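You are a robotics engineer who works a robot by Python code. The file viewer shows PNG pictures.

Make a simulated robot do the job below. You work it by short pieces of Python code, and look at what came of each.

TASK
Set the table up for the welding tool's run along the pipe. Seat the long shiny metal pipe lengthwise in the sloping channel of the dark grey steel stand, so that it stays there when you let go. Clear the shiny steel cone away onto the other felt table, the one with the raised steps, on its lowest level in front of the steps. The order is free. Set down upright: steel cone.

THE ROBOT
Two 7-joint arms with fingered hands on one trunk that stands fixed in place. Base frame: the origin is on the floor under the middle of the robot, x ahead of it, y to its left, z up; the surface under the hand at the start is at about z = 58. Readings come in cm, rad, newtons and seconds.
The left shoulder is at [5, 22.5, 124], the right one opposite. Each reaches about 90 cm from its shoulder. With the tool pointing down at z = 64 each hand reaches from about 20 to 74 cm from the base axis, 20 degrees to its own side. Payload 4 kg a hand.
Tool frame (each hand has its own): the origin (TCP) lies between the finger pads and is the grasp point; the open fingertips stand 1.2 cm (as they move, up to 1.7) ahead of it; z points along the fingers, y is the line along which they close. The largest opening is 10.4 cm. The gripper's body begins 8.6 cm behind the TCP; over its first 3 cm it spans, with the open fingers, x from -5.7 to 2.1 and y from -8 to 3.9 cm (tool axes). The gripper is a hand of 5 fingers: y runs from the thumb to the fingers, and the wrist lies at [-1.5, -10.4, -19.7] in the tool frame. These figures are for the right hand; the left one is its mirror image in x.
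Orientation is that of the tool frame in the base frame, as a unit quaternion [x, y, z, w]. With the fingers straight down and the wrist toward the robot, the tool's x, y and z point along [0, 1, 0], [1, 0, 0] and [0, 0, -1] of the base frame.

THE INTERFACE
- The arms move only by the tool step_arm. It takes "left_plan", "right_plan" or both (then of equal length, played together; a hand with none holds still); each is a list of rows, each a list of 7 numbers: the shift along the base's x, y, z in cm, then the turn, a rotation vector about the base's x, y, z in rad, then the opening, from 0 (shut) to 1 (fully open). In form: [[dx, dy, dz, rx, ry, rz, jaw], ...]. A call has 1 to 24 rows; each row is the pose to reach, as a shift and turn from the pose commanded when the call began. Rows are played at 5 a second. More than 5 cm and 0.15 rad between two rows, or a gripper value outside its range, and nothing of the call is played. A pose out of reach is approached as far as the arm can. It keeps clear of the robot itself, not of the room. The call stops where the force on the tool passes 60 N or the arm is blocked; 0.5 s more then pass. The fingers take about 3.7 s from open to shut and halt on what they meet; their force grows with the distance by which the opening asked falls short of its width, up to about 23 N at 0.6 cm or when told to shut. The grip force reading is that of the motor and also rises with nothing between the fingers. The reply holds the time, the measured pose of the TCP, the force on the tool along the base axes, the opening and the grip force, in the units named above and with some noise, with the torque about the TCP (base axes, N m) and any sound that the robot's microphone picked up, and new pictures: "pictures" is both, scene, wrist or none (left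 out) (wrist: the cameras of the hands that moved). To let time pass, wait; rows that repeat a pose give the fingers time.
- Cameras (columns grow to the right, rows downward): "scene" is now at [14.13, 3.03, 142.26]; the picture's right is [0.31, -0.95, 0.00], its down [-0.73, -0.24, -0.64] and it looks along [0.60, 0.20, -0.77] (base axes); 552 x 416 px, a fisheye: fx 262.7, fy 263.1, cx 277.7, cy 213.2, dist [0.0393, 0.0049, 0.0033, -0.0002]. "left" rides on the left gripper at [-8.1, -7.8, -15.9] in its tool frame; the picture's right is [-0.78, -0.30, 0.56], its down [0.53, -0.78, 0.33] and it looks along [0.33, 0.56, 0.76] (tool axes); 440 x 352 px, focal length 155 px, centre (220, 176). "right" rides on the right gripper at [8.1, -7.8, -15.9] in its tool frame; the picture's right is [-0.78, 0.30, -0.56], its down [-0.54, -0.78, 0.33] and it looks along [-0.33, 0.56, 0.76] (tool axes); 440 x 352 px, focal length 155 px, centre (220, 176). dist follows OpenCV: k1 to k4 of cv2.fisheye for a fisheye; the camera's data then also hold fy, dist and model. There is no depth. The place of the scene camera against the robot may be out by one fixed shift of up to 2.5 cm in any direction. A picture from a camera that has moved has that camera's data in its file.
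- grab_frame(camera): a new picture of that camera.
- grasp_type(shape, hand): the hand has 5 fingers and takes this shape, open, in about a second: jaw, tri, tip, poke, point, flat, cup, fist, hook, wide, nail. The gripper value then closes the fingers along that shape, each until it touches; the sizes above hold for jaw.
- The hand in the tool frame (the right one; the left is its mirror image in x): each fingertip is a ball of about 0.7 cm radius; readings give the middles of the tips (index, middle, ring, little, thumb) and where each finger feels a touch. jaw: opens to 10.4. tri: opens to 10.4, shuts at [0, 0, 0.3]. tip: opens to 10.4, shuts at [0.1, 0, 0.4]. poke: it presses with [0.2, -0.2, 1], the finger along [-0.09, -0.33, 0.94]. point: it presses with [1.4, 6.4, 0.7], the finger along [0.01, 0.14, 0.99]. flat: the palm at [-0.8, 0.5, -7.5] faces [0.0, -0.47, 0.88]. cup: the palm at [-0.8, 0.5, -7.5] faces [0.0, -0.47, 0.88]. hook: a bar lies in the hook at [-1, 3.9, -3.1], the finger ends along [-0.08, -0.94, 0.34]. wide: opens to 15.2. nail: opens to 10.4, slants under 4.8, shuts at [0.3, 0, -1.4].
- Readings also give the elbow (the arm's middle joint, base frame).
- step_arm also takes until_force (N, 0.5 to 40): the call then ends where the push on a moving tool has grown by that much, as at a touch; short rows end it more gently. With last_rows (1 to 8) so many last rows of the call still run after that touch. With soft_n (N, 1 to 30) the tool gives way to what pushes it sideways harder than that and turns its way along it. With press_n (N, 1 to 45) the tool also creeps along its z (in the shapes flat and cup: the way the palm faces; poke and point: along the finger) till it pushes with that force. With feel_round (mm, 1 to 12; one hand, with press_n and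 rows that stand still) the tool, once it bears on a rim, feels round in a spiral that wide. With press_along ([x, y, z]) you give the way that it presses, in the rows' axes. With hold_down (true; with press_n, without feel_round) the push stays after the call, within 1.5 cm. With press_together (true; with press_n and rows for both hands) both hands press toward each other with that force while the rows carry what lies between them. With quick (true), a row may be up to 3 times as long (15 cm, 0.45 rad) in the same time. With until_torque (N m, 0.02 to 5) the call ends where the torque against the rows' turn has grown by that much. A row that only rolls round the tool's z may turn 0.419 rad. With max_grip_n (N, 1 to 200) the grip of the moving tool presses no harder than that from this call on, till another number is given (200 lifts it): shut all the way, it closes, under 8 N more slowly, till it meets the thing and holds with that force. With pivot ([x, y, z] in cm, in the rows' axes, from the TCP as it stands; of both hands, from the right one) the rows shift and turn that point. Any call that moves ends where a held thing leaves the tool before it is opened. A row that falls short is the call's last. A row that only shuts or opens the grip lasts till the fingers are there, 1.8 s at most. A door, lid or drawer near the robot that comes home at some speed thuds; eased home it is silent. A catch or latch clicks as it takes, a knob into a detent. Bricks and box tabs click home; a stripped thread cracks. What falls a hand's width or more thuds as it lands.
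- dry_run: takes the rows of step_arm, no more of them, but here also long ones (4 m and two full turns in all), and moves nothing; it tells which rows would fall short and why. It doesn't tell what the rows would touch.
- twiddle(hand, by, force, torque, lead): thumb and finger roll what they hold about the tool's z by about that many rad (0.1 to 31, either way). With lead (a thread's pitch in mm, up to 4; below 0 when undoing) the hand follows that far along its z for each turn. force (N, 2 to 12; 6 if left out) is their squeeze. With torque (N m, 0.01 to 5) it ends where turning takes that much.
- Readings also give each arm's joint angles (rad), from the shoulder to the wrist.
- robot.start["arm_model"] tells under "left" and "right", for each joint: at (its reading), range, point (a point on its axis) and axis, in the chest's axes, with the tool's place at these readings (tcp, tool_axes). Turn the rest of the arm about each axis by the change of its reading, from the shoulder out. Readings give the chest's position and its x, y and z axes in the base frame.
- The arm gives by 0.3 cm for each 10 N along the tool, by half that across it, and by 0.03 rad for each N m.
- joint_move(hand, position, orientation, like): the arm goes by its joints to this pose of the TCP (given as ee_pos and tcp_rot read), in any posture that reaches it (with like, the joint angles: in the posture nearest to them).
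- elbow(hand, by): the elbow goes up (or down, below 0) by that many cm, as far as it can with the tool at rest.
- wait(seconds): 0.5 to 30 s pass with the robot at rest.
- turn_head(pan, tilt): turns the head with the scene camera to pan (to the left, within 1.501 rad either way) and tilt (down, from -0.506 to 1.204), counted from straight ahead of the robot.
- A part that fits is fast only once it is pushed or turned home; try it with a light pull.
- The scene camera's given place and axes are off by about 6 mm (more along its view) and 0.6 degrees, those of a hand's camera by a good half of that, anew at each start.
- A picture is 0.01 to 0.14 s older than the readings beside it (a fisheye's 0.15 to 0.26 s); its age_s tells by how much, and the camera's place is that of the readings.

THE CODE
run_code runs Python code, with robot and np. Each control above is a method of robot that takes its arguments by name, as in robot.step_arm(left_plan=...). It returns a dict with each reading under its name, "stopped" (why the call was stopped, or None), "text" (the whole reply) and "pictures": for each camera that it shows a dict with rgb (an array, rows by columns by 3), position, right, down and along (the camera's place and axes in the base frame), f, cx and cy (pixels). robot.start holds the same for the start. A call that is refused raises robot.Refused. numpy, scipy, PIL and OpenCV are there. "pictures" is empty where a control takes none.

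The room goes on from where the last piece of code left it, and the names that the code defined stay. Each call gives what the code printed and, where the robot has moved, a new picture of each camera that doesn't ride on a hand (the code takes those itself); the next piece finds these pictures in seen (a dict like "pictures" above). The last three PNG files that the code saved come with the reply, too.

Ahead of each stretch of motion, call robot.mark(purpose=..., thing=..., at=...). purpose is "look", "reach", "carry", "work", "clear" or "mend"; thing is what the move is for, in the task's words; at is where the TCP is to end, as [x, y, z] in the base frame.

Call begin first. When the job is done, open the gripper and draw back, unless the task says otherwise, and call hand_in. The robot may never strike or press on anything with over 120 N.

Request:
begin()

```text
The code runs in /workdir/runs/start0.
t: 0.0
left_ee_pos: [44.74, 45.56, 92.63]
left_tcp_rot: [0.569, 0.822, 0.0, 0.0]
left_wrist_force: [0.0, 0.4, 0.1]
left_ft_torque: [-0.01, 0.0, 0.0]
left_grip_width: 10.35
left_finger_force: 0.0
left_shape: jaw
left_fingertips: [[-0.57, 5.8, 0.29], [1.1, 5.83, 0.45], [2.79, 5.96, -0.06], [4.25, 5.67, -1.87], [-0.01, -5.88, 0.21]]
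left_joint angles: [-0.054, 0.661, 0.328, 2.079, 0.503, -1.513, 0.384]
left_elbow: [5.34, 44.69, 96.65]
right_ee_pos: [64.35, 0.04, 85.42]
right_tcp_rot: [0.569, 0.822, 0.0, 0.0]
right_wrist_force: [0.1, -1.0, -0.2]
right_ft_torque: [0.01, -0.04, -0.02]
right_grip_width: 10.41
right_finger_force: 0.0
right_shape: jaw
right_fingertips: [[0.62, 5.82, 0.27], [-1.09, 5.95, 0.45], [-2.83, 5.91, -0.08], [-4.26, 5.73, -1.89], [0.08, -5.86, 0.22]]
right_joint angles: [0.78, 0.162, -0.843, 1.319, 0.405, -1.173, 0.424]
right_elbow: [30.44, -26.74, 100.13]
chest position: [0.05, 0.02, 123.93]
chest axes: [[1.0, 0.0, 0.0], [0.0, 1.0, 0.0], [0.0, 0.0, 1.0]]
head pan, tilt: [0.319, 0.881]
at 0 s; pictures: scene
```

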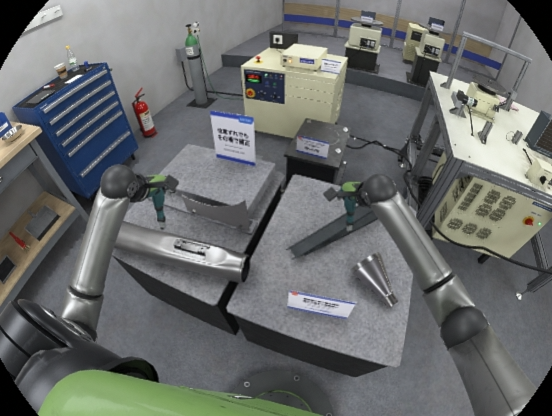

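```python
from PIL import Image
import cv2, json
s=robot.start
print(s.keys())
for k,v in s['pictures'].items():
    print(k,{a:b for a,b in v.items() if a!='rgb'})
print(s['arm_model'])
def save(p,name,scale=3,crop=None):
    im=Image.fromarray(np.asarray(p['rgb']).astype(np.uint8))
    if crop: im=im.crop(crop)
    im=im.resize((int(im.width*scale),int(im.height*scale)),Image.LANCZOS); im.save(name)
sc0=s['pictures']['scene']
save(sc0,'a.png',4,(90,100,430,390))
L0=robot.grab_frame(camera='left'); R0=robot.grab_frame(camera='right')
print(L0.keys())
print(L0['text'])
L0=L0['pictures']['left'];R0=R0['pictures']['right']
save(L0,'l.png',2.5);save(R0,'r.png',2.5)
```

```text
dict_keys(['stopped', 'text', 't', 'left_ee_pos', 'left_tcp_rot', 'left_wrist_force', 'left_ft_torque', 'left_grip_width', 'left_finger_force', 'left_shape', 'left_fingertips', 'left_joint angles', 'left_elbow', 'right_ee_pos', 'right_tcp_rot', 'right_wrist_force', 'right_ft_torque', 'right_grip_width', 'right_finger_force', 'right_shape', 'right_fingertips', 'right_joint angles', 'right_elbow', 'chest position', 'chest axes', 'head pan, tilt', 'pictures', 'arm_model'])
scene {'position': array([ 14.13,   3.03, 142.26]), 'right': array([ 0.3144, -0.9493,  0.    ]), 'down': array([-0.7327, -0.2427, -0.6358]), 'along': array([ 0.6035,  0.1999, -0.7719]), 'f': 262.7, 'cx': 277.7, 'cy': 213.2, 'fy': 263.1, 'dist': array([ 0.0393,  0.0049,  0.0033, -0.0002]), 'model': 'fisheye', 'age_s': 0.162}
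right {'position': array([ 54.04,   4.84, 101.24]), 'right': array([ 0.5513, -0.6214,  0.5567]), 'down': array([-0.5381, -0.7749, -0.3318]), 'along': array([ 0.6375, -0.1165, -0.7616]), 'f': 155.2, 'cx': 220.0, 'cy': 176.0, 'age_s': 0.087}
left {'position': array([ 40.32,  35.06, 108.46]), 'right': array([ 1.000e-04, -8.301e-01, -5.575e-01]), 'down': array([-0.9159,  0.2237, -0.3334]), 'along': array([ 0.4015,  0.5107, -0.7602]), 'f': 155.2, 'cx': 220.0, 'cy': 176.0, 'age_s': 0.093}
{'left': {'at': [-0.05376, 0.66078, 0.32742, 2.07834, 0.50265, -1.5132, 0.38467], 'range': [[-1.15192, 2.96706], [-0.40143, 2.56563], [-2.56563, 2.56563], [0.03491, 2.51327], [-2.86234, 2.86234], [-2.00713, 2.00713], [-3.00197, 3.00197]], 'point': [[5.0, 15.5, 0.0], [5.0, 22.5, 0.0], [4.56, 28.94, -8.28], [5.43, 44.49, -27.3], [15.32, 45.0, -23.14], [34.54, 43.29, -11.68], [37.63, 44.46, -16.07]], 'axis': [[0.0, -1.0, 0.0], [0.9986, 0.0, -0.0537], [0.0424, -0.6137, 0.7884], [0.2898, -0.7476, -0.5975], [-0.8562, 0.0764, -0.5109], [0.048, -0.973, -0.2259], [-0.5628, -0.2132, 0.7987]], 'slides': [False, False, False, False, False, False, False], 'tcp': [44.84, 45.58, -31.4], 'tool_axes': [[-0.3542, 0.9352, 0.0], [0.9352, 0.3542, 0.0], [0.0, 0.0, -1.0]]}, 'right': {'at': [0.78034, 0.16179, -0.84387, 1.32034, 0.40579, -1.17304, 0.42342], 'range': [[-1.15192, 2.96706], [-0.40143, 2.56563], [-2.56563, 2.56563], [0.03491, 2.51327], [-2.86234, 2.86234], [-2.00713, 2.00713], [-3.00197, 3.00197]], 'point': [[5.0, -15.5, 0.0], [5.0, -22.5, 0.0], [12.29, -24.19, -7.37], [30.42, -26.66, -23.79], [39.0, -20.22, -23.26], [54.97, -5.08, -18.86], [58.07, -3.91, -23.25]], 'axis': [[0.0, -1.0, 0.0], [-0.7107, 0.0, -0.7035], [0.6943, -0.161, -0.7014], [0.4557, -0.656, 0.6017], [0.7117, 0.6745, 0.1963], [0.6297, -0.7364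, 0.2472], [0.5627, 0.213, -0.7987]], 'slides': [False, False, False, False, False, False, False], 'tcp': [64.2, 0.02, -38.58], 'tool_axes': [[-0.3541, 0.9352, 0.0], [0.9352, 0.3541, -0.0002], [-0.0001, -0.0001, -1.0]]}}
dict_keys(['stopped', 'text', 'taken', 'pictures'])
taken
at 0 s; pictures: a.png, l.png, r.png
```

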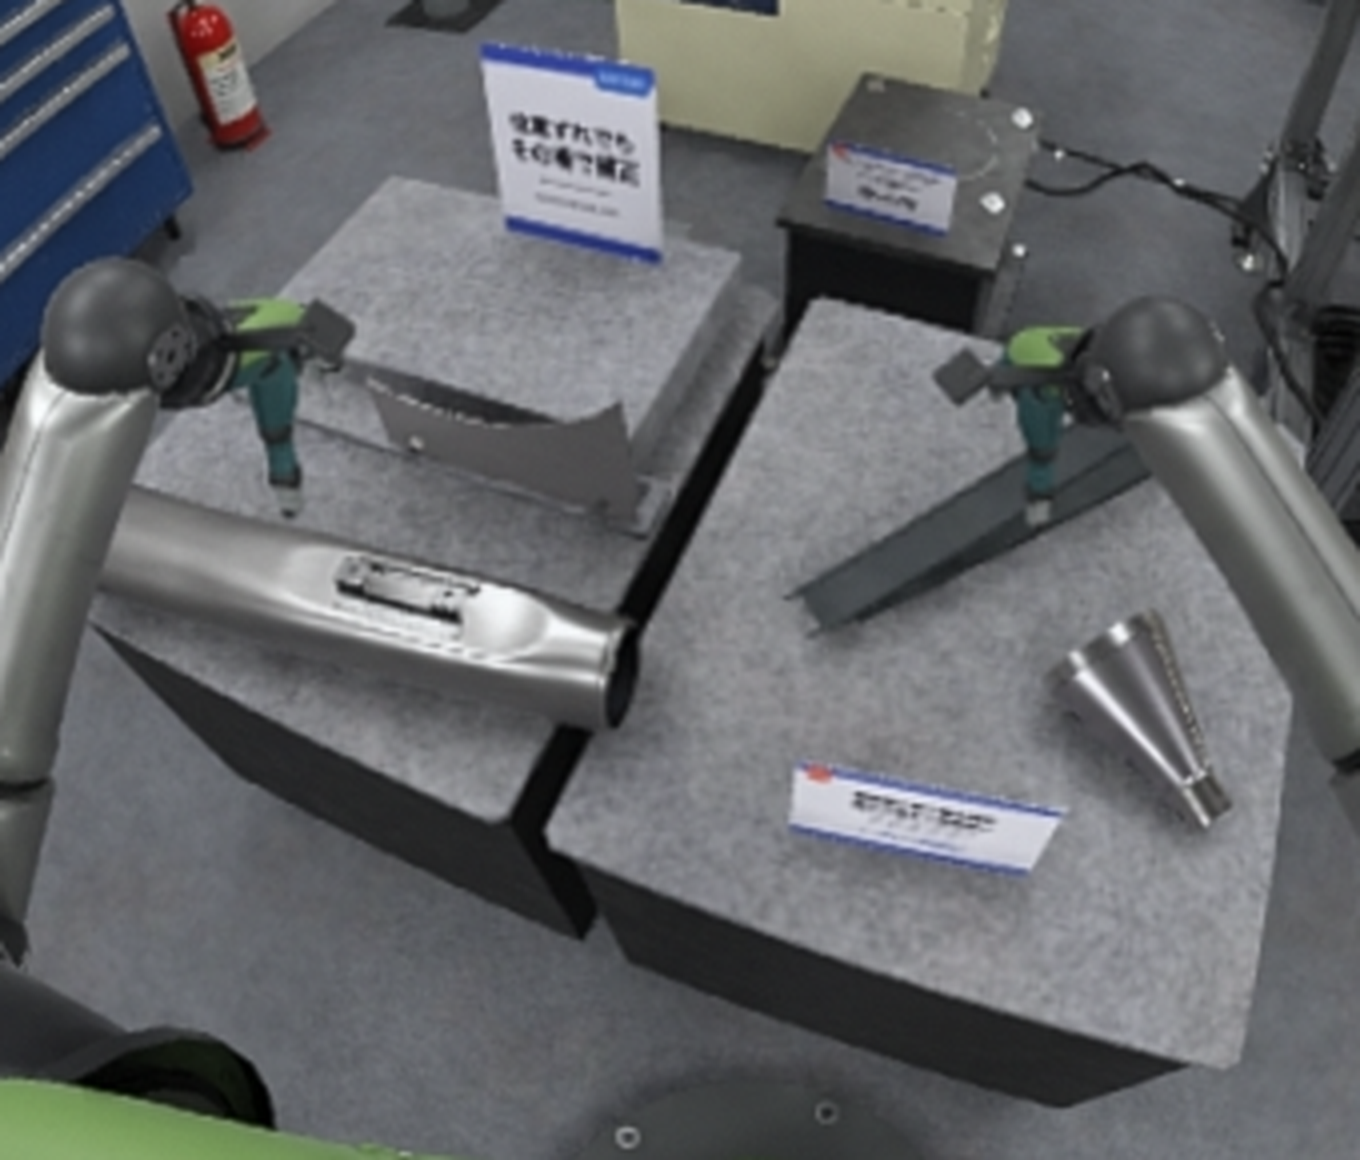

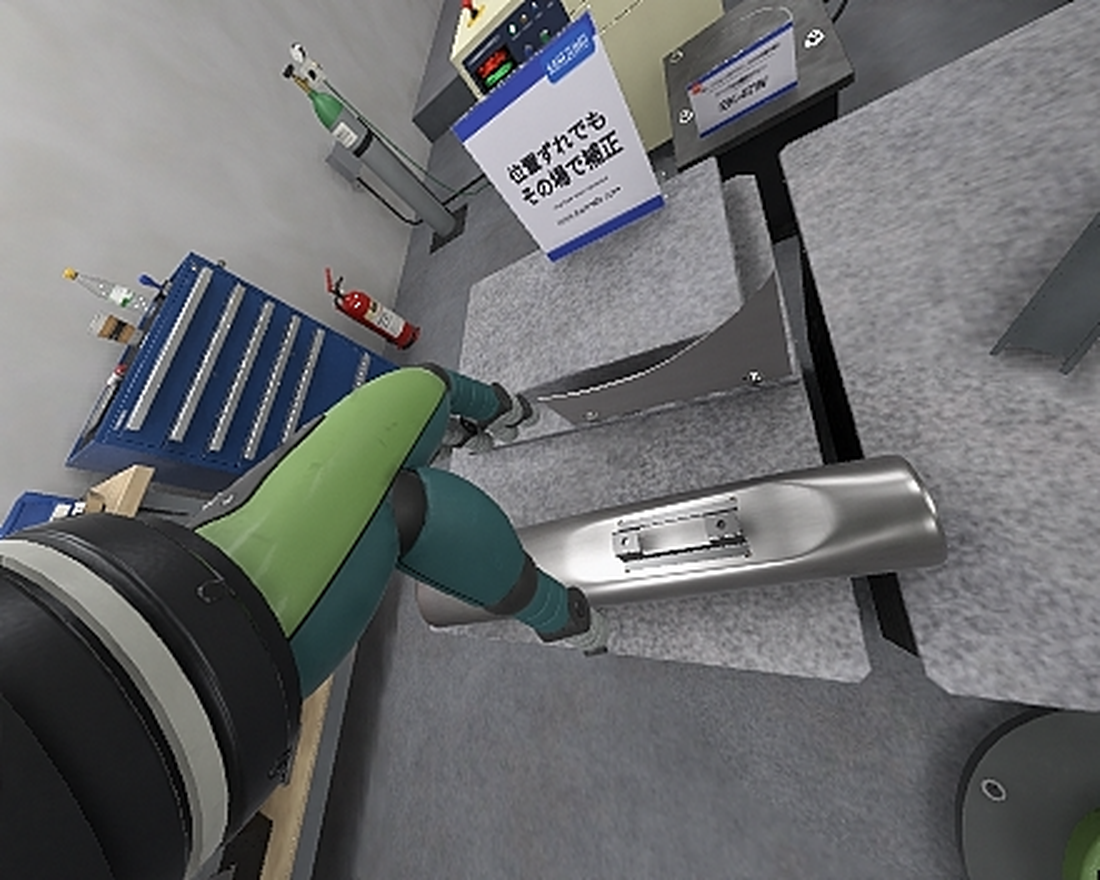

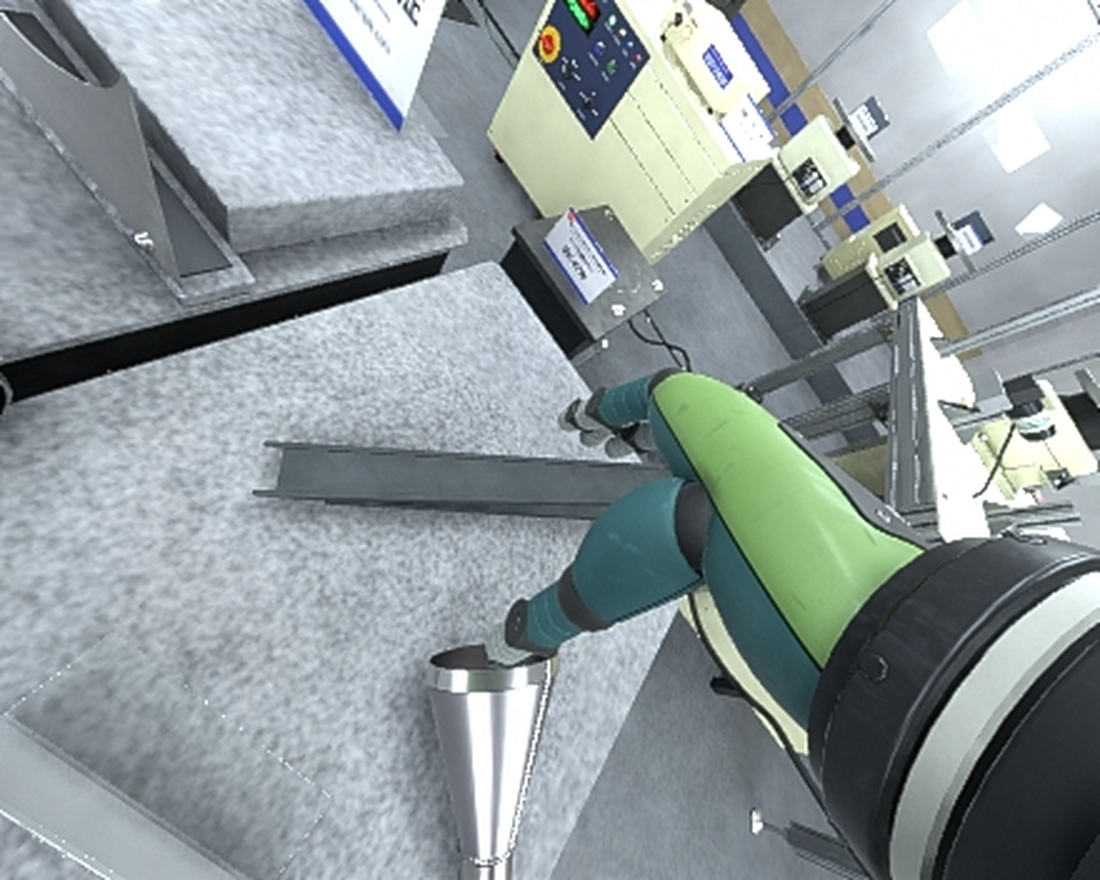

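```python
from scipy.spatial.transform import Rotation as Rot
from PIL import ImageDraw
np.set_printoptions(precision=2,suppress=True,linewidth=150)
def avg(cam,n=8):
    ps=[robot.grab_frame(camera=cam)['pictures'][cam] for i in range(n)]
    p=dict(ps[-1]); p['rgb']=np.mean([q['rgb'].astype(float) for q in ps],0)
    for k in ['position','right','down','along']: p[k]=np.mean([q[k] for q in ps],0)
    return p
def ray(p,u,v):
    if p.get('model')=='fisheye':
        x=(u-p['cx'])/p['f'];y=(v-p['cy'])/p['fy'];td=np.hypot(x,y);t=td;k=p['dist']
        for i in range(20): t=td/(1+k[0]*t**2+k[1]*t**4+k[2]*t**6+k[3]*t**8)
        d=np.array([x/td*np.sin(t),y/td*np.sin(t),np.cos(t)])
    else:
        d=np.array([(u-p['cx'])/p['f'],(v-p['cy'])/p['f'],1.]);d/=np.linalg.norm(d)
    return d[0]*p['right']+d[1]*p['down']+d[2]*p['along']
def proj(p,X):
    X=np.atleast_2d(np.array(X,float))-p['position']
    x=X@p['right'];y=X@p['down'];z=X@p['along']
    if p.get('model')=='fisheye':
        r=np.hypot(x,y);t=np.arctan2(r,z);k=p['dist'];td=t*(1+k[0]*t**2+k[1]*t**4+k[2]*t**6+k[3]*t**8)
        return np.c_[p['cx']+p['f']*td*x/r,p['cy']+p['fy']*td*y/r]
    z=np.where(z>0.1,z,np.nan)
    return np.c_[p['cx']+p['f']*x/z,p['cy']+p['f']*y/z]
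def onz(p,u,v,z):
    d=ray(p,u,v);return p['position']+d*(z-p['position'][2])/d[2]
def tri(*obs):
    A=np.zeros((3,3));b=np.zeros(3)
    for p,u,v in obs:
        d=ray(p,u,v);M=np.eye(3)-np.outer(d,d);A+=M;b+=M@p['position']
    X=np.linalg.solve(A,b)
    return X,np.array([np.linalg.norm(np.cross(X-p['position'],ray(p,u,v))) for p,u,v in obs])
def view(p,name,crop=None,scale=None,pts=None,lines=None,grid=10,gain=1.0):
    a=np.clip(np.asarray(p['rgb'])*gain,0,255).astype(np.uint8)
    if crop is None: crop=(0,0,a.shape[1],a.shape[0])
    if scale is None: scale=min(1300/(crop[2]-crop[0]),1100/(crop[3]-crop[1]))
    im=Image.fromarray(a).crop(crop);im=im.resize((int(im.width*scale),int(im.height*scale)),Image.BICUBIC)
    d=ImageDraw.Draw(im)
    T=lambda u,v:((u+0.5-crop[0])*scale,(v+0.5-crop[1])*scale)
    if grid:
        for u in range((crop[0]//grid+1)*grid,crop[2],grid):
            d.text((T(u,0)[0]-8,2),str(u),fill=(255,255,0))
            for v in range((crop[1]//grid+1)*grid,crop[3],grid):
                x,y=T(u,v);d.ellipse((x-1,y-1,x+1,y+1),fill=(255,255,0))
        for v in range((crop[1]//grid+1)*grid,crop[3],grid): d.text((2,T(0,v)[1]-5),str(v),fill=(255,255,0))
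    if pts is not None:
        for u,v in proj(p,pts):
            if np.isfinite(u): x,y=T(u,v);d.ellipse((x-3,y-3,x+3,y+3),outline=(255,0,0))
    if lines is not None:
        for L in lines:
            q=[T(u,v) for u,v in proj(p,L) if np.isfinite(u)]
            if len(q)>1: d.line(q,fill=(255,0,0),width=1)
    im.save(name)
S0=avg('scene');L0=avg('left');R0=avg('right')
view(S0,'a.png',(270,170,420,320))
view(S0,'b.png',(100,170,280,320))
view(R0,'r.png',(80,150,300,352))
```

```text
at 0 s; pictures: a.png, b.png, r.png
```

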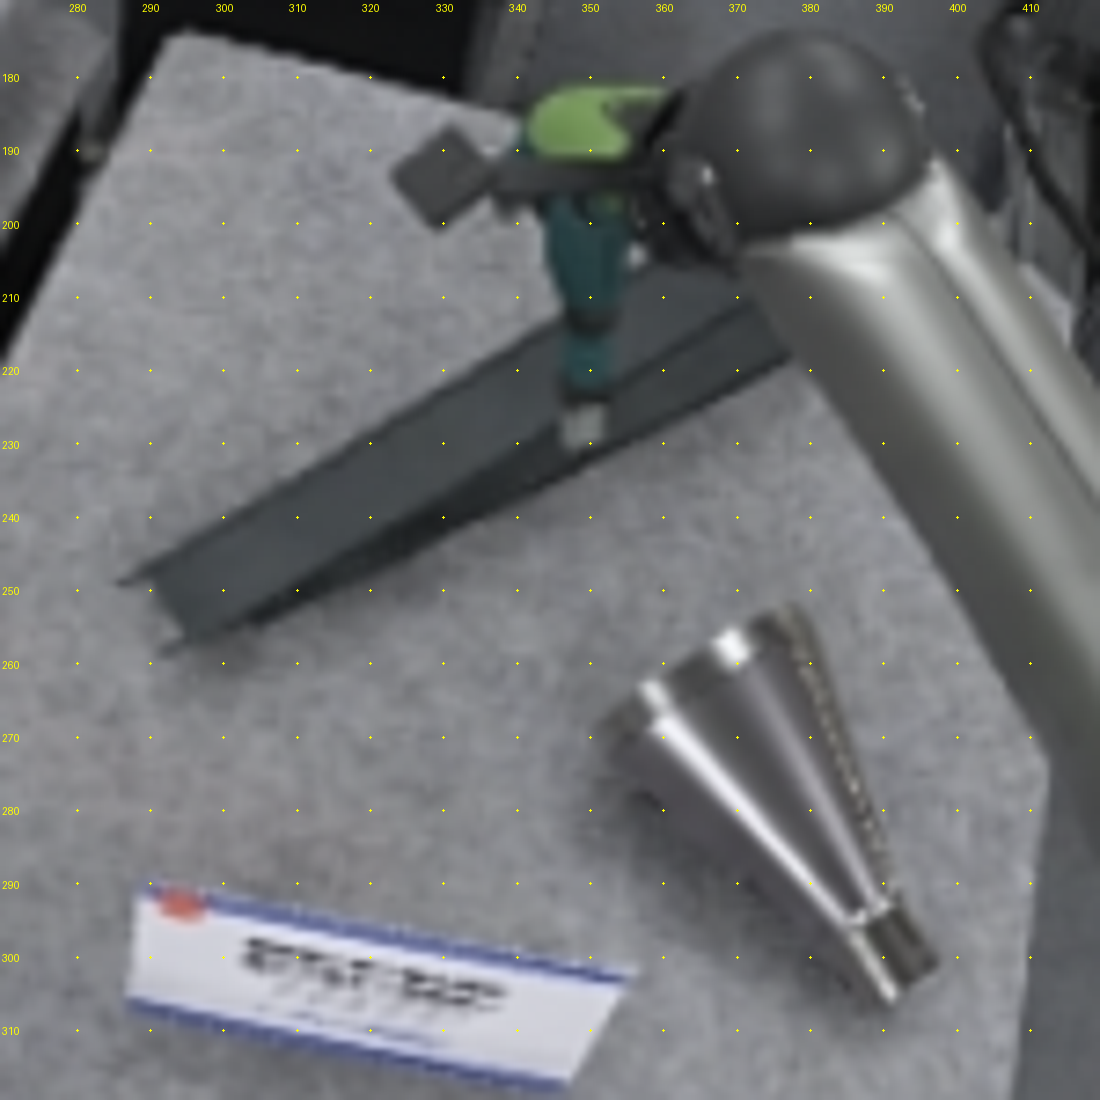

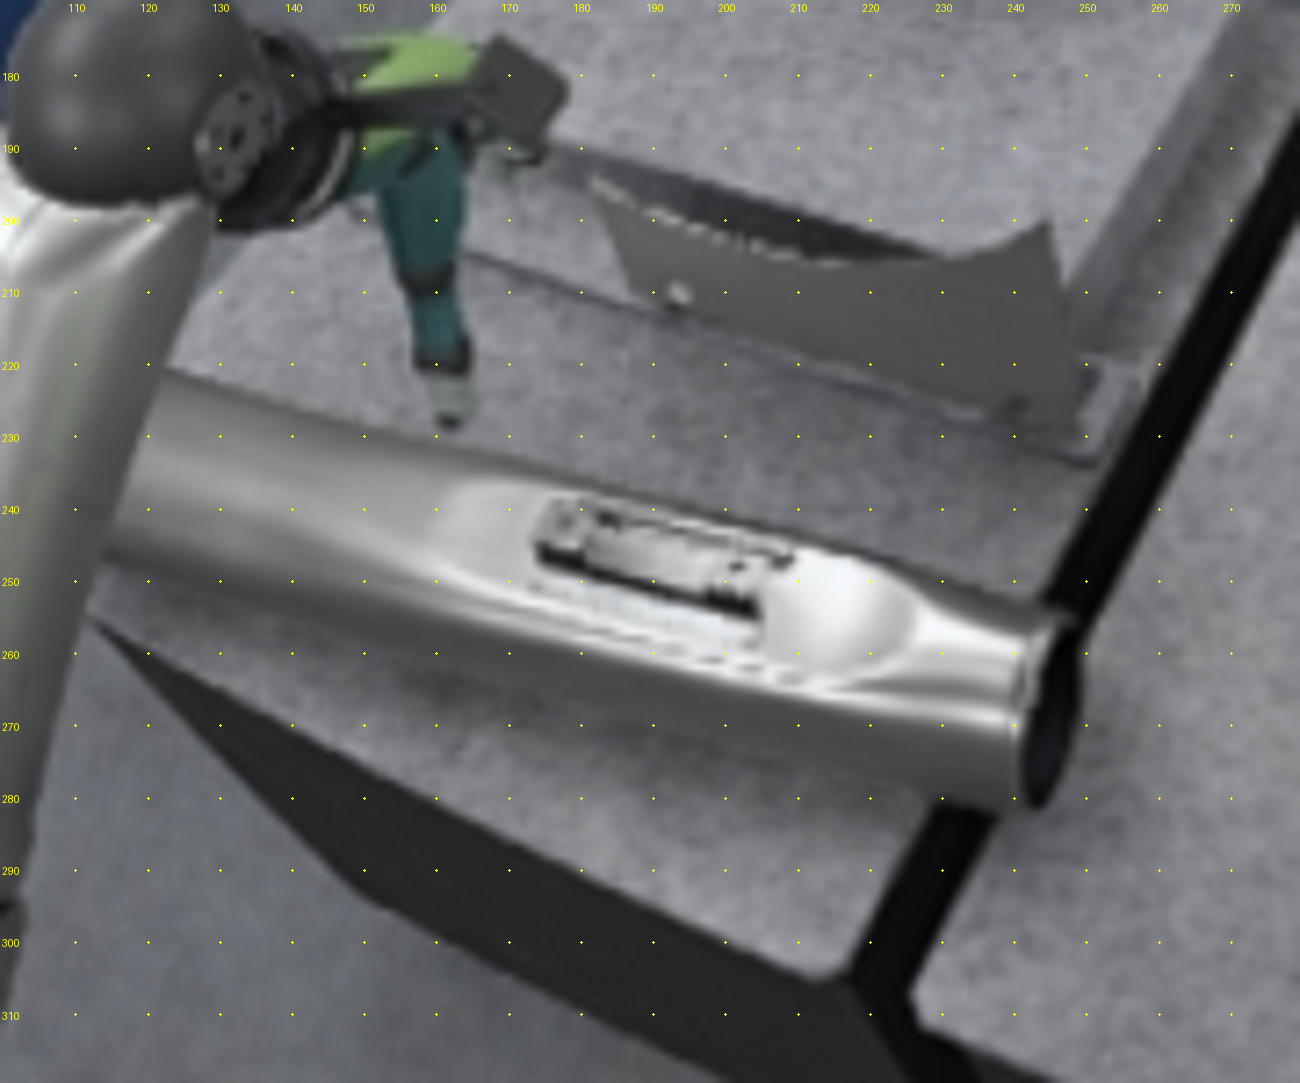

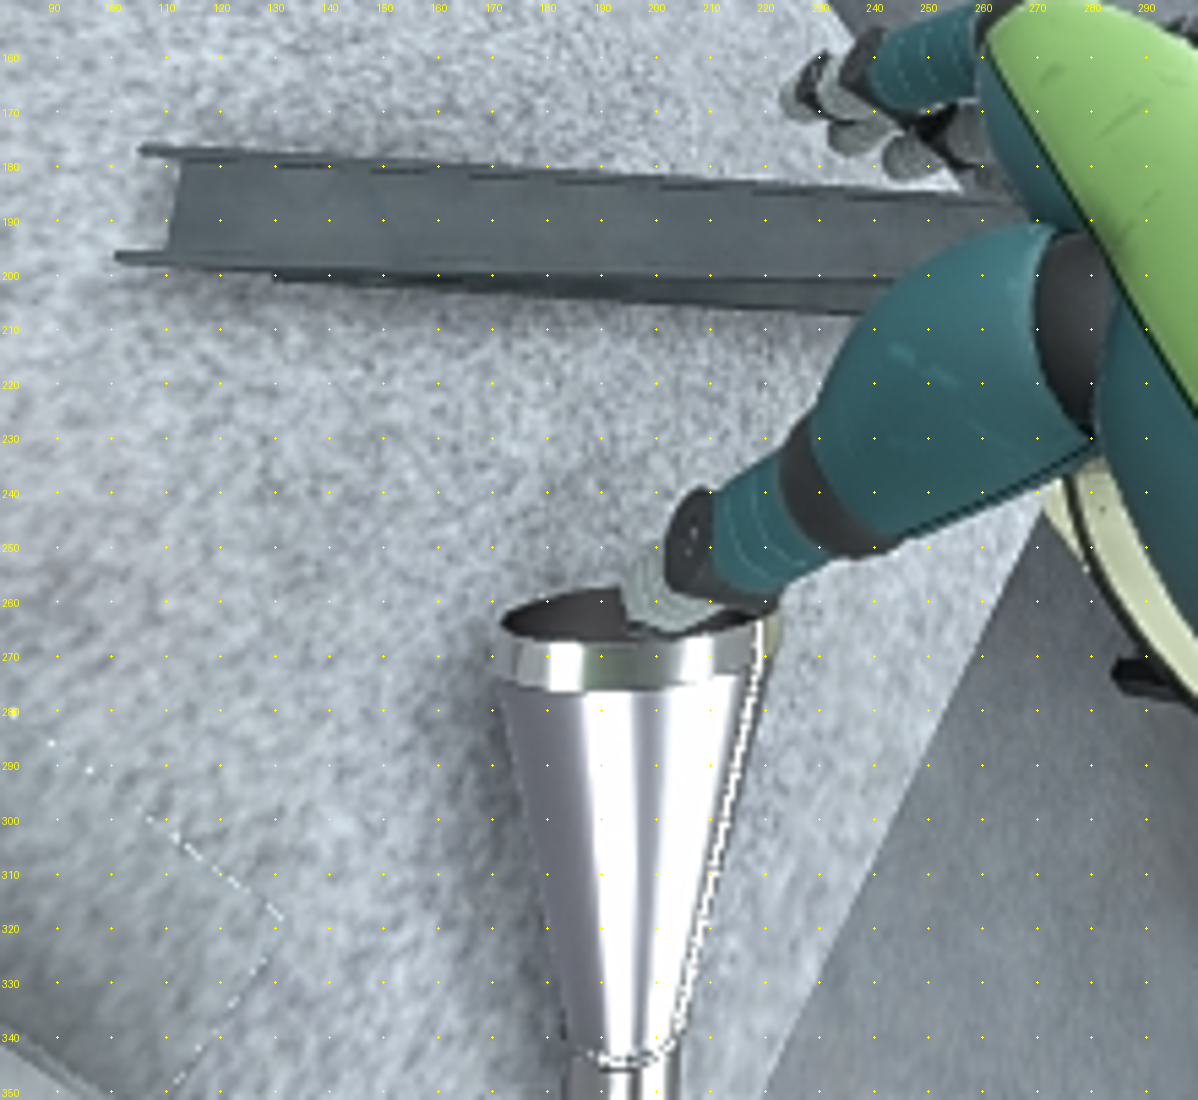

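```python
view(L0,'a.png',(260,40,440,300))
view(L0,'b.png',(150,110,400,290))
view(R0,'r.png',(0,0,260,200))
```

```text
at 0 s; pictures: a.png, b.png, r.png
```

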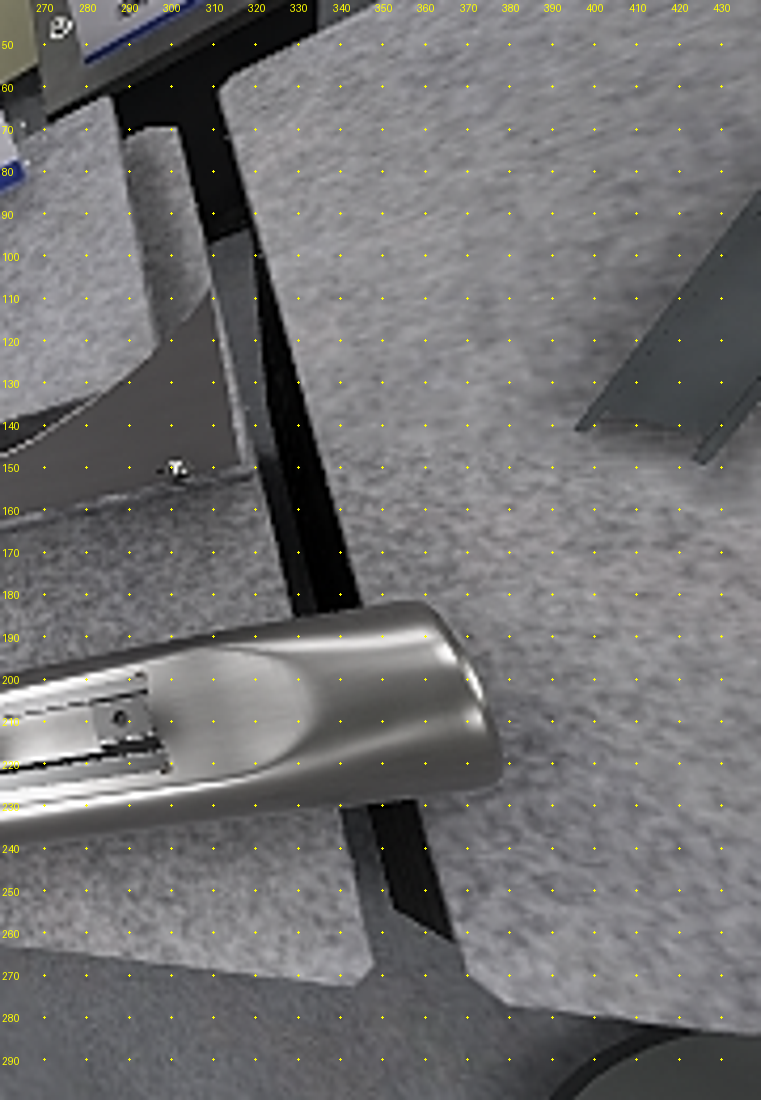

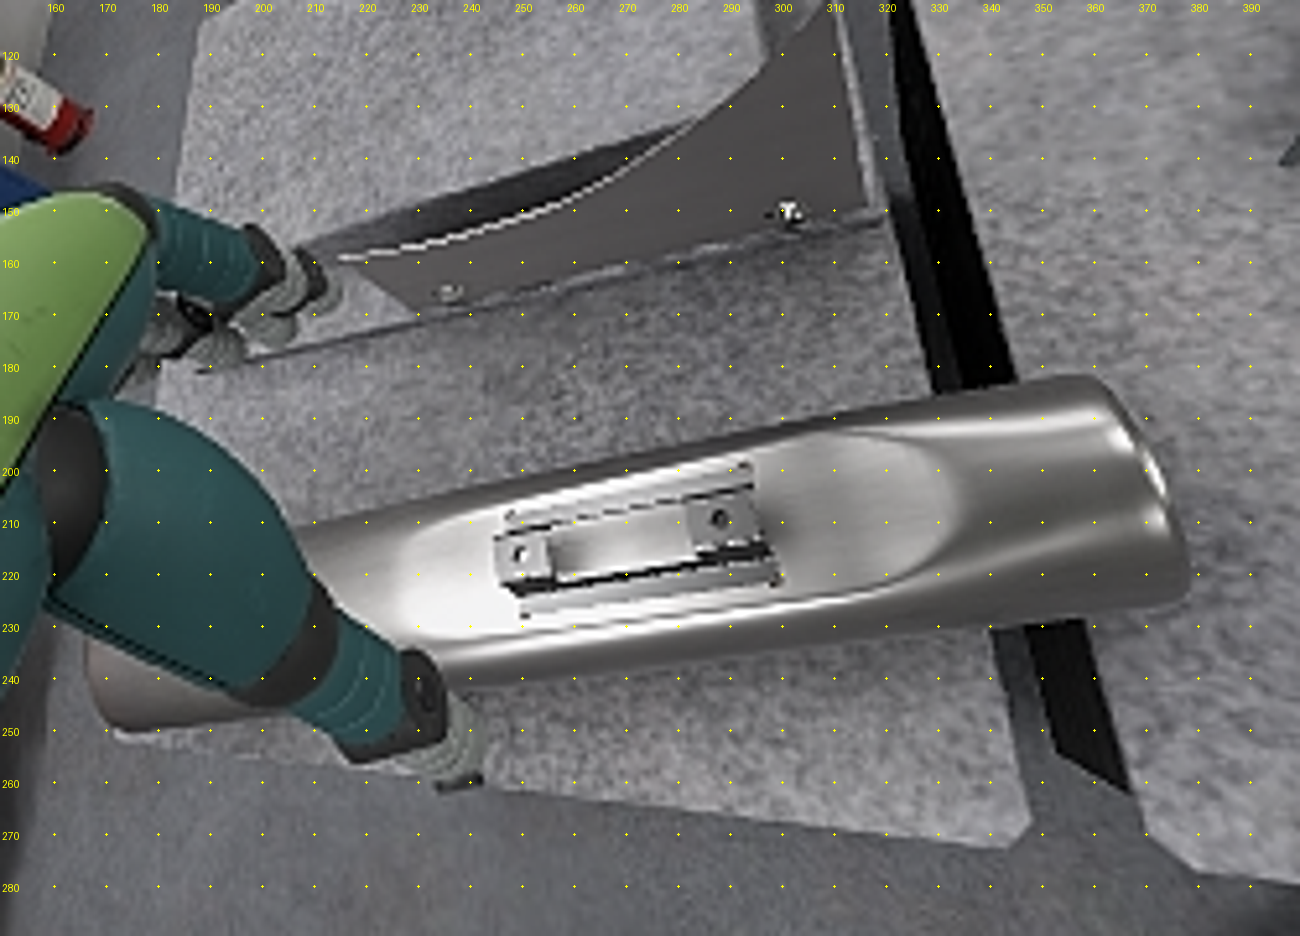

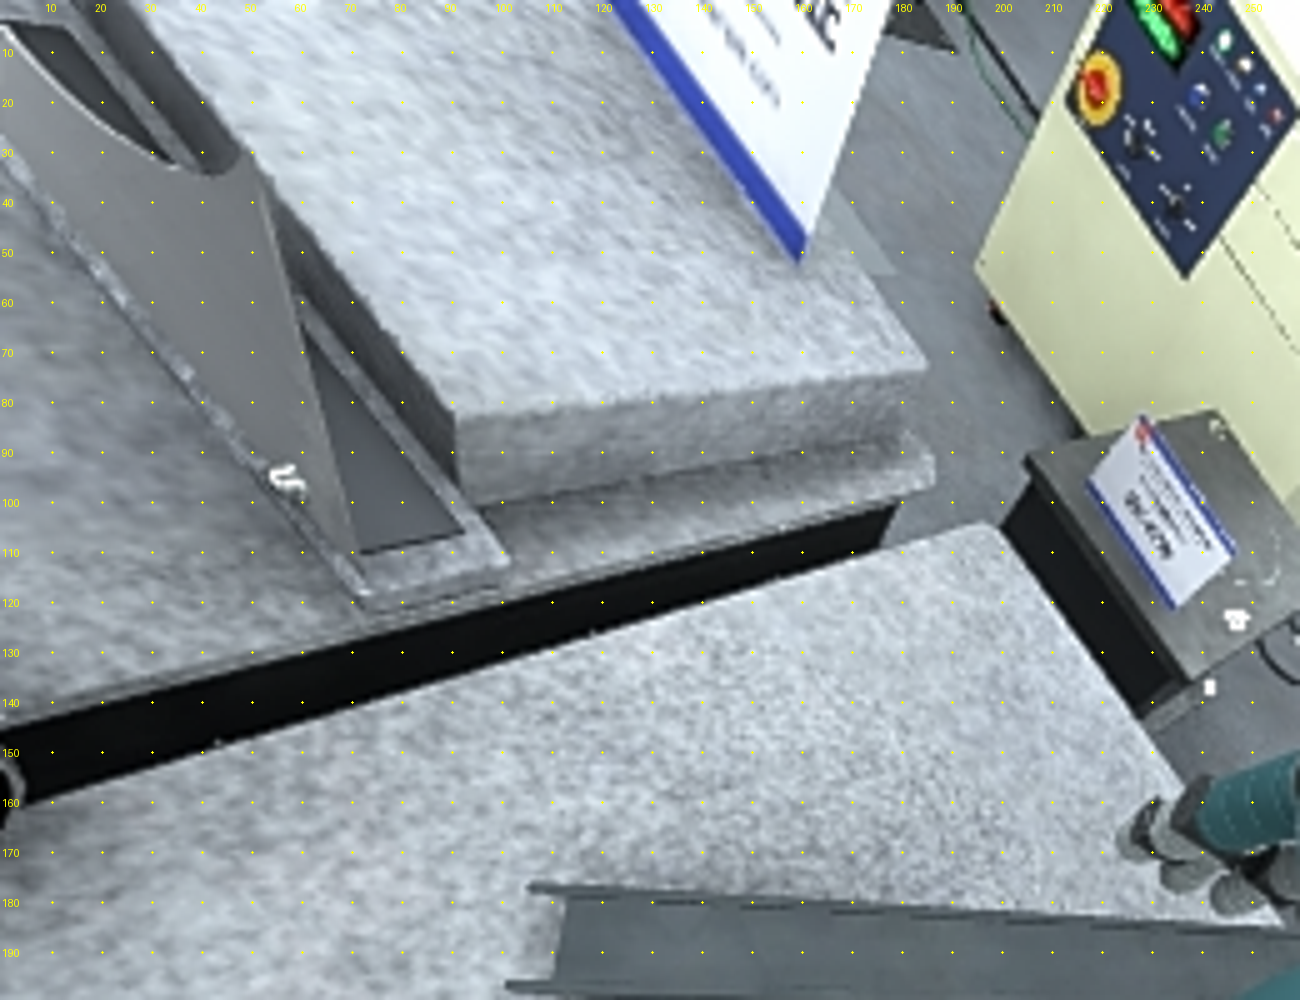

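```python
M={
'ch_far_tip':dict(S=(285.5,249.2),L=(395.8,141),R=(105.3,176.8)),
'ch_near_tip':dict(S=(291.3,258.7),L=(424.5,148.8),R=(100.7,196.5)),
'plate_tip':dict(S=(244.4,199.8),L=(309,107.5),R=(49,29)),
'bolt':dict(S=(240,226),L=(301,150.3),R=(57,95.5)),
'plate_botR':dict(S=(248.5,230.5),L=(316.5,149.5),R=(71,112)),
'step_farR':dict(S=(274.5,163.5),L=(286,62.5),R=(184.5,72.5)),
'tab_farL':dict(S=(293.5,174),L=(312.3,59),R=(197,104)),
'sign_botR':dict(S=(255,165.3),L=(265,82),R=(159,52)),
'ltab_c1':dict(S=(212.5,305.3),L=(343.5,272.3)),
'ltab_c2':dict(S=(217,303.7),L=(348,267)),
'rtab_c1':dict(S=(225.5,307),L=(370,269.5)),
'rtab_c2':dict(S=(227,312),L=(380,277)),
'hole1':dict(S=(178,242),L=(249.4,216.1)),
'hole2':dict(S=(201.6,248),L=(287.9,209.2)),
'bolt2':dict(S=(193.5,210.3),L=(236,165.8)),
'plate_tipL':dict(S=(181.3,194.3),L=(214.5,159)),
}
C=dict(S=S0,L=L0,R=R0)
for k,m in M.items():
    X,e=tri(*[(C[c],*m[c]) for c in m]);print(k,X,e, tri(*[(C[c],*m[c]) for c in 'LR']) if len(m)==3 else '')
print(proj(S0,[np.array(s['left_ee_pos'])+Rot.from_quat(s['left_tcp_rot']).apply(s['left_fingertips'][4]),np.array(s['right_ee_pos'])+Rot.from_quat(s['right_tcp_rot']).apply(s['right_fingertips'][4]),L0['position'],R0['position']]))
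```

```text
ch_far_tip [62.73 16.79 59.71] [0.73 0.5  0.64] (array([62.52, 17.08, 59.48]), array([0.43, 0.43]))
ch_near_tip [59.37 13.51 59.91] [0.73 0.47 0.55] (array([59.16, 13.75, 59.51]), array([0.33, 0.33]))
plate_tip [65.94 32.53 78.49] [0.71 0.53 0.39] (array([65.87, 32.97, 78.52]), array([0.25, 0.25]))
bolt [66.   36.32 61.83] [0.84 0.66 0.61] (array([65.88, 36.83, 61.57]), array([0.45, 0.45]))
plate_botR [65.88 32.67 60.63] [0.69 0.42 0.33] (array([65.75, 33.05, 60.42]), array([0.09, 0.09]))
step_farR [102.33  34.44  64.57] [0.61 0.36 0.46] (array([102.1 ,  34.71,  64.69]), array([0.26, 0.26]))
tab_farL [105.41  25.79  57.86] [0.47 0.45 0.56] (array([105.02,  25.99,  58.13]), array([0.43, 0.43]))
sign_botR [97.98 42.68 64.79] [0.93 0.54 0.57] (array([97.88, 43.18, 64.76]), array([0.29, 0.29]))
ltab_c1 [34.78 34.09 56.8 ] [0.79 0.79] 
ltab_c2 [35.93 32.94 56.53] [0.8 0.8] 
rtab_c1 [35.72 29.28 57.44] [0.67 0.67] 
rtab_c2 [34.35 28.09 57.27] [0.6 0.6] 
hole1 [47.46 50.9  69.97] [0.89 0.89] 
hole2 [48.34 41.69 69.41] [0.72 0.72] 
bolt2 [72.89 63.42 53.1 ] [0.47 0.47] 
plate_tipL [86.83 82.23 43.82] [0.45 0.45] 
[[156.16 227.06]
 [346.64 230.59]
 [164.16 185.13]
 [327.8  196.52]]
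at 0 s; pictures: none, as the robot has not moved
```

```python
from scipy.optimize import least_squares
def adj(p,x,local=True):
    q=dict(p);B=np.c_[p['right'],p['down'],p['along']]
    q['position']=p['position']+(B@x[:3] if local else x[:3])
    B2=B@Rot.from_rotvec(x[3:6]).as_matrix()
    q['right'],q['down'],q['along']=B2.T
    return q
thL=np.array(s['left_ee_pos'])+Rot.from_quat(s['left_tcp_rot']).apply([0,-5.88,0.21])
thR=np.array(s['right_ee_pos'])+Rot.from_quat(s['right_tcp_rot']).apply([0,-5.88,0.21])
keys=[k for k in M if k not in('bolt2','plate_tipL')]
X0=np.array([tri(*[(C[c],*M[k][c]) for c in M[k]])[0] for k in keys])
def cams(x): return dict(S=adj(S0,x[:6],False),L=adj(L0,x[6:12]),R=adj(R0,x[12:18]))
def res(x):
    c=cams(x);P=x[18:].reshape(-1,3);r=[]
    for k,X in zip(keys,P):
        for n,uv in M[k].items(): r+=list((proj(c[n],X)[0]-uv)/0.7)
    r+=list((proj(c['S'],thL)[0]-(161.8,225.8))/1.0)+list((proj(c['S'],thR)[0]-(349.2,228.5))/1.0)
    r+=list(x[:3]/1.5)+list(x[3:6]/0.008)+list(x[6:9]/.3)+list(x[9:12]/.005)+list(x[12:15]/.3)+list(x[15:18]/.005)
    z=[P[keys.index(k)][2] for k in['tab_farL','rtab_c1','rtab_c2']]
    r+=[(z[0]-z[1])/.1,(z[0]-z[2])/.1,(z[0]-58)/.5]
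    return np.array(r)
o=least_squares(res,np.r_[np.zeros(18),X0.ravel()]);xc=o.x
print(o.cost,np.round(xc[:18].reshape(3,6),4).tolist())
for k,X in zip(keys,xc[18:].reshape(-1,3)):print(k,X)
CC=cams(xc);S,L,R=CC['S'],CC['L'],CC['R']
def top(p,name,z,xr=(25,115),yr=(-35,90),sc=9,grid=10,lines=None):
    xs=np.arange(xr[1],xr[0],-1/sc);ys=np.arange(yr[1],yr[0],-1/sc)
    Y,X=np.meshgrid(ys,xs);uv=proj(p,np.c_[X.ravel(),Y.ravel(),np.full(X.size,z)]).reshape(*X.shape,2).astype(np.float32)
    uv=np.nan_to_num(uv,nan=-100)
    im=Image.fromarray(cv2.remap(np.clip(p['rgb'],0,255).astype(np.uint8),uv[...,0],uv[...,1],cv2.INTER_CUBIC));d=ImageDraw.Draw(im)
    for x in range(int(np.ceil(xr[0]/grid)*grid),int(xr[1]),grid):
        d.text((2,(xr[1]-x)*sc-5),str(x),fill=(255,255,0))
        for y in range(int(np.ceil(yr[0]/grid)*grid),int(yr[1]),grid):
            a,b=(yr[1]-y)*sc,(xr[1]-x)*sc;d.ellipse((a-1.5,b-1.5,a+1.5,b+1.5),fill=(255,255,0));d.text((a-5,2),str(y),fill=(255,255,0))
    if lines is not None:
        for Ln in lines: d.line([((yr[1]-q[1])*sc,(xr[1]-q[0])*sc) for q in Ln],fill=(255,0,0))
    im.save(name)
top(S,'a.png',58);top(L,'b.png',58);top(R,'r.png',58)
```

```text
7.885486804621816 [[-1.2608, 0.4264, 0.991, -0.0019, -0.002, 0.0039], [0.2017, 0.1568, -0.06, -0.0033, 0.0021, 0.0015], [-0.0871, -0.1251, 0.1047, 0.001, 0.0012, 0.0008]]
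ch_far_tip [62.35 17.06 59.56]
ch_near_tip [59.02 13.75 59.65]
plate_tip [65.69 32.82 78.48]
bolt [65.67 36.67 61.62]
plate_botR [65.63 32.94 60.48]
step_farR [101.6   34.52  64.83]
tab_farL [104.75  25.88  58.06]
sign_botR [97.45 42.87 64.9 ]
ltab_c1 [33.94 34.41 57.3 ]
ltab_c2 [35.08 33.25 57.1 ]
rtab_c1 [34.9  29.58 58.06]
rtab_c2 [33.59 28.39 58.05]
hole1 [46.56 51.03 70.67]
hole2 [47.18 41.61 70.94]
at 0 s; pictures: a.png, b.png, r.png
```

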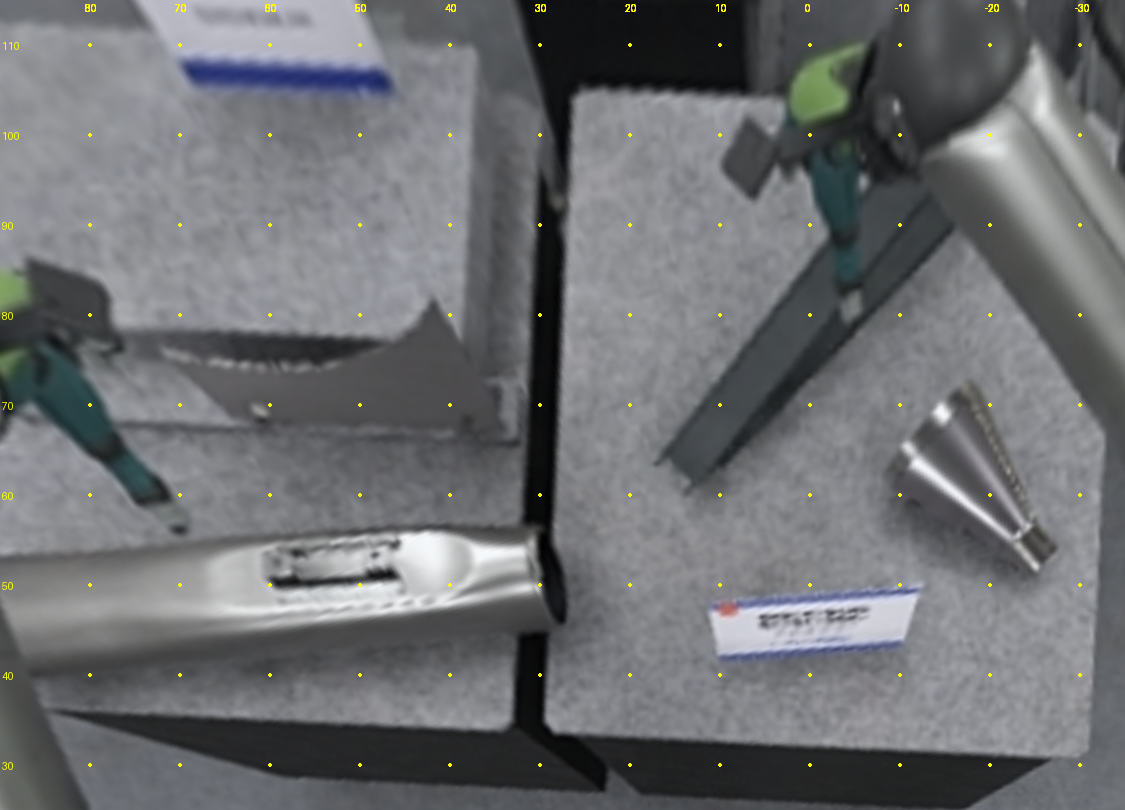

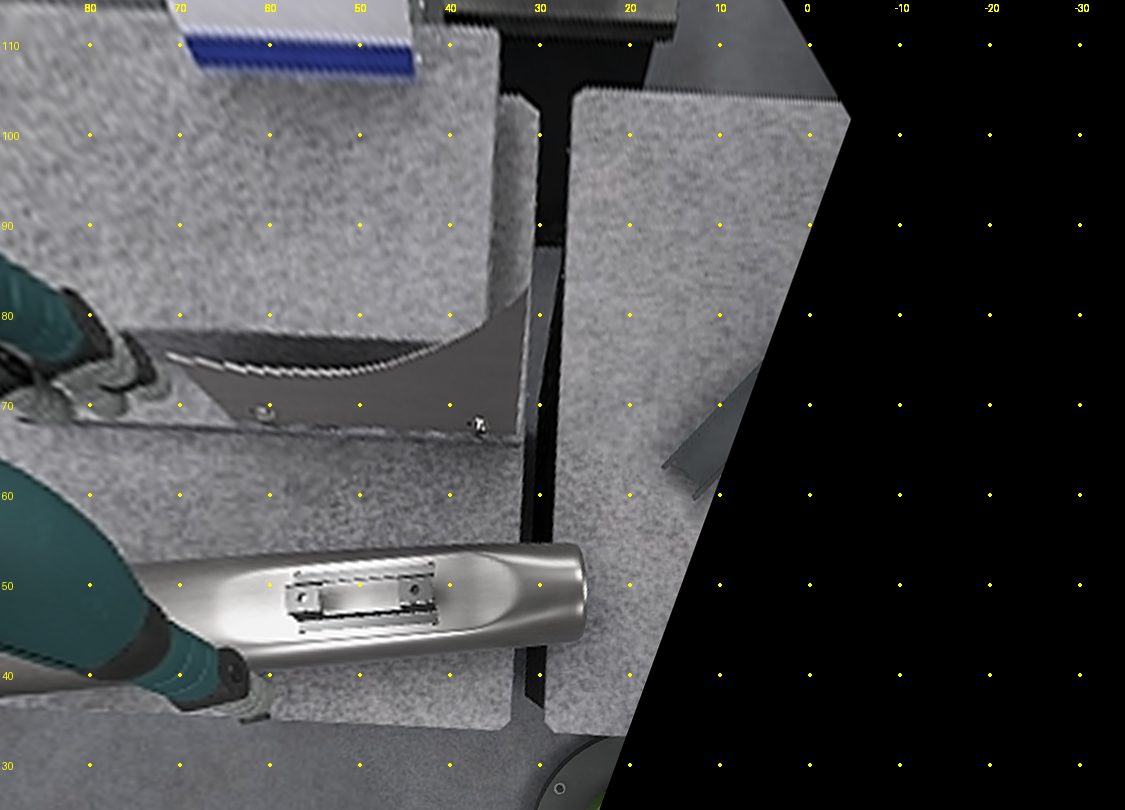

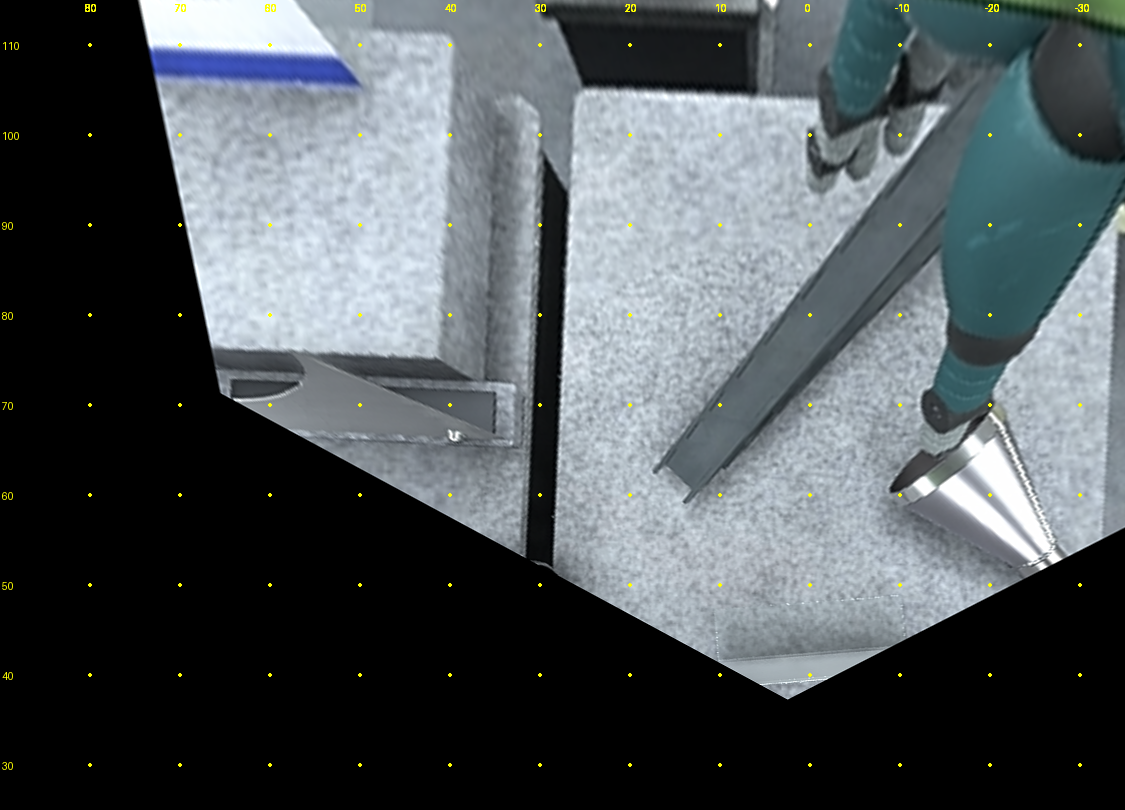

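```python
edges=[(L,[(210,210),(240,203.5),(270,197.5),(300,191),(330,185),(355,181.5),(175,250),(200,247.5),(250,240.7),(280,237),(310,234),(340,230.5),(370,226)]),
(S,[(124,220.5),(140,225),(160,231),(180,236),(200,241),(220,247.5),(244,253.5),(115,247),(140,255),(160,261),(180,267),(200,273),(220,278),(238,282)])]
def lined(p,u,v,a,d):
    r=ray(p,u,v);n=np.cross(r,d);n/=np.linalg.norm(n);return abs((p['position']-a)@n)
def rs(x):
    a=np.array([x[0],50,x[1]]);d=np.array([x[2],1,x[3]]);d/=np.linalg.norm(d)
    return [lined(p,u,v,a,d)-x[4] for p,E in edges for u,v in E]
o=least_squares(rs,[45,63,0,0,4.5]);print(o.x,np.round(o.fun,2),o.x[2:4]*100)
x=o.x;pa=np.array([x[0],50,x[1]]);pd=np.array([x[2],1,x[3]]);pd/=np.linalg.norm(pd);pr=x[4]
def circ(c,d,r,n=40):
    d=np.array(d,float);a=np.cross(d,[0.01,0.02,1]);a/=np.linalg.norm(a);b=np.cross(d,a);t=np.linspace(0,2*np.pi,n)
    return np.array(c)+r*(np.outer(np.cos(t),a)+np.outer(np.sin(t),b))
ln=[circ(pa+pd*t,pd,pr) for t in(-23,-10,0,10,20,30,35,40)]
view(L,'a.png',(150,150,400,290),lines=ln);view(S,'b.png',(70,190,280,320),lines=ln)
view(S,'r.png',(0,100,200,350))
```

```text
[46.51 63.9  -0.1   0.07  5.34] [ 0.44  0.29  0.03 -0.07 -0.27 -0.74 -0.01  0.13 -0.11 -0.14 -0.    0.01 -0.17  0.04  0.11  0.    0.19  0.3  -0.15 -0.16  0.51  0.28  0.09  0.01
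  0.04 -0.18 -0.45] [-9.58  6.85]
at 0 s; pictures: a.png, b.png, r.png
```

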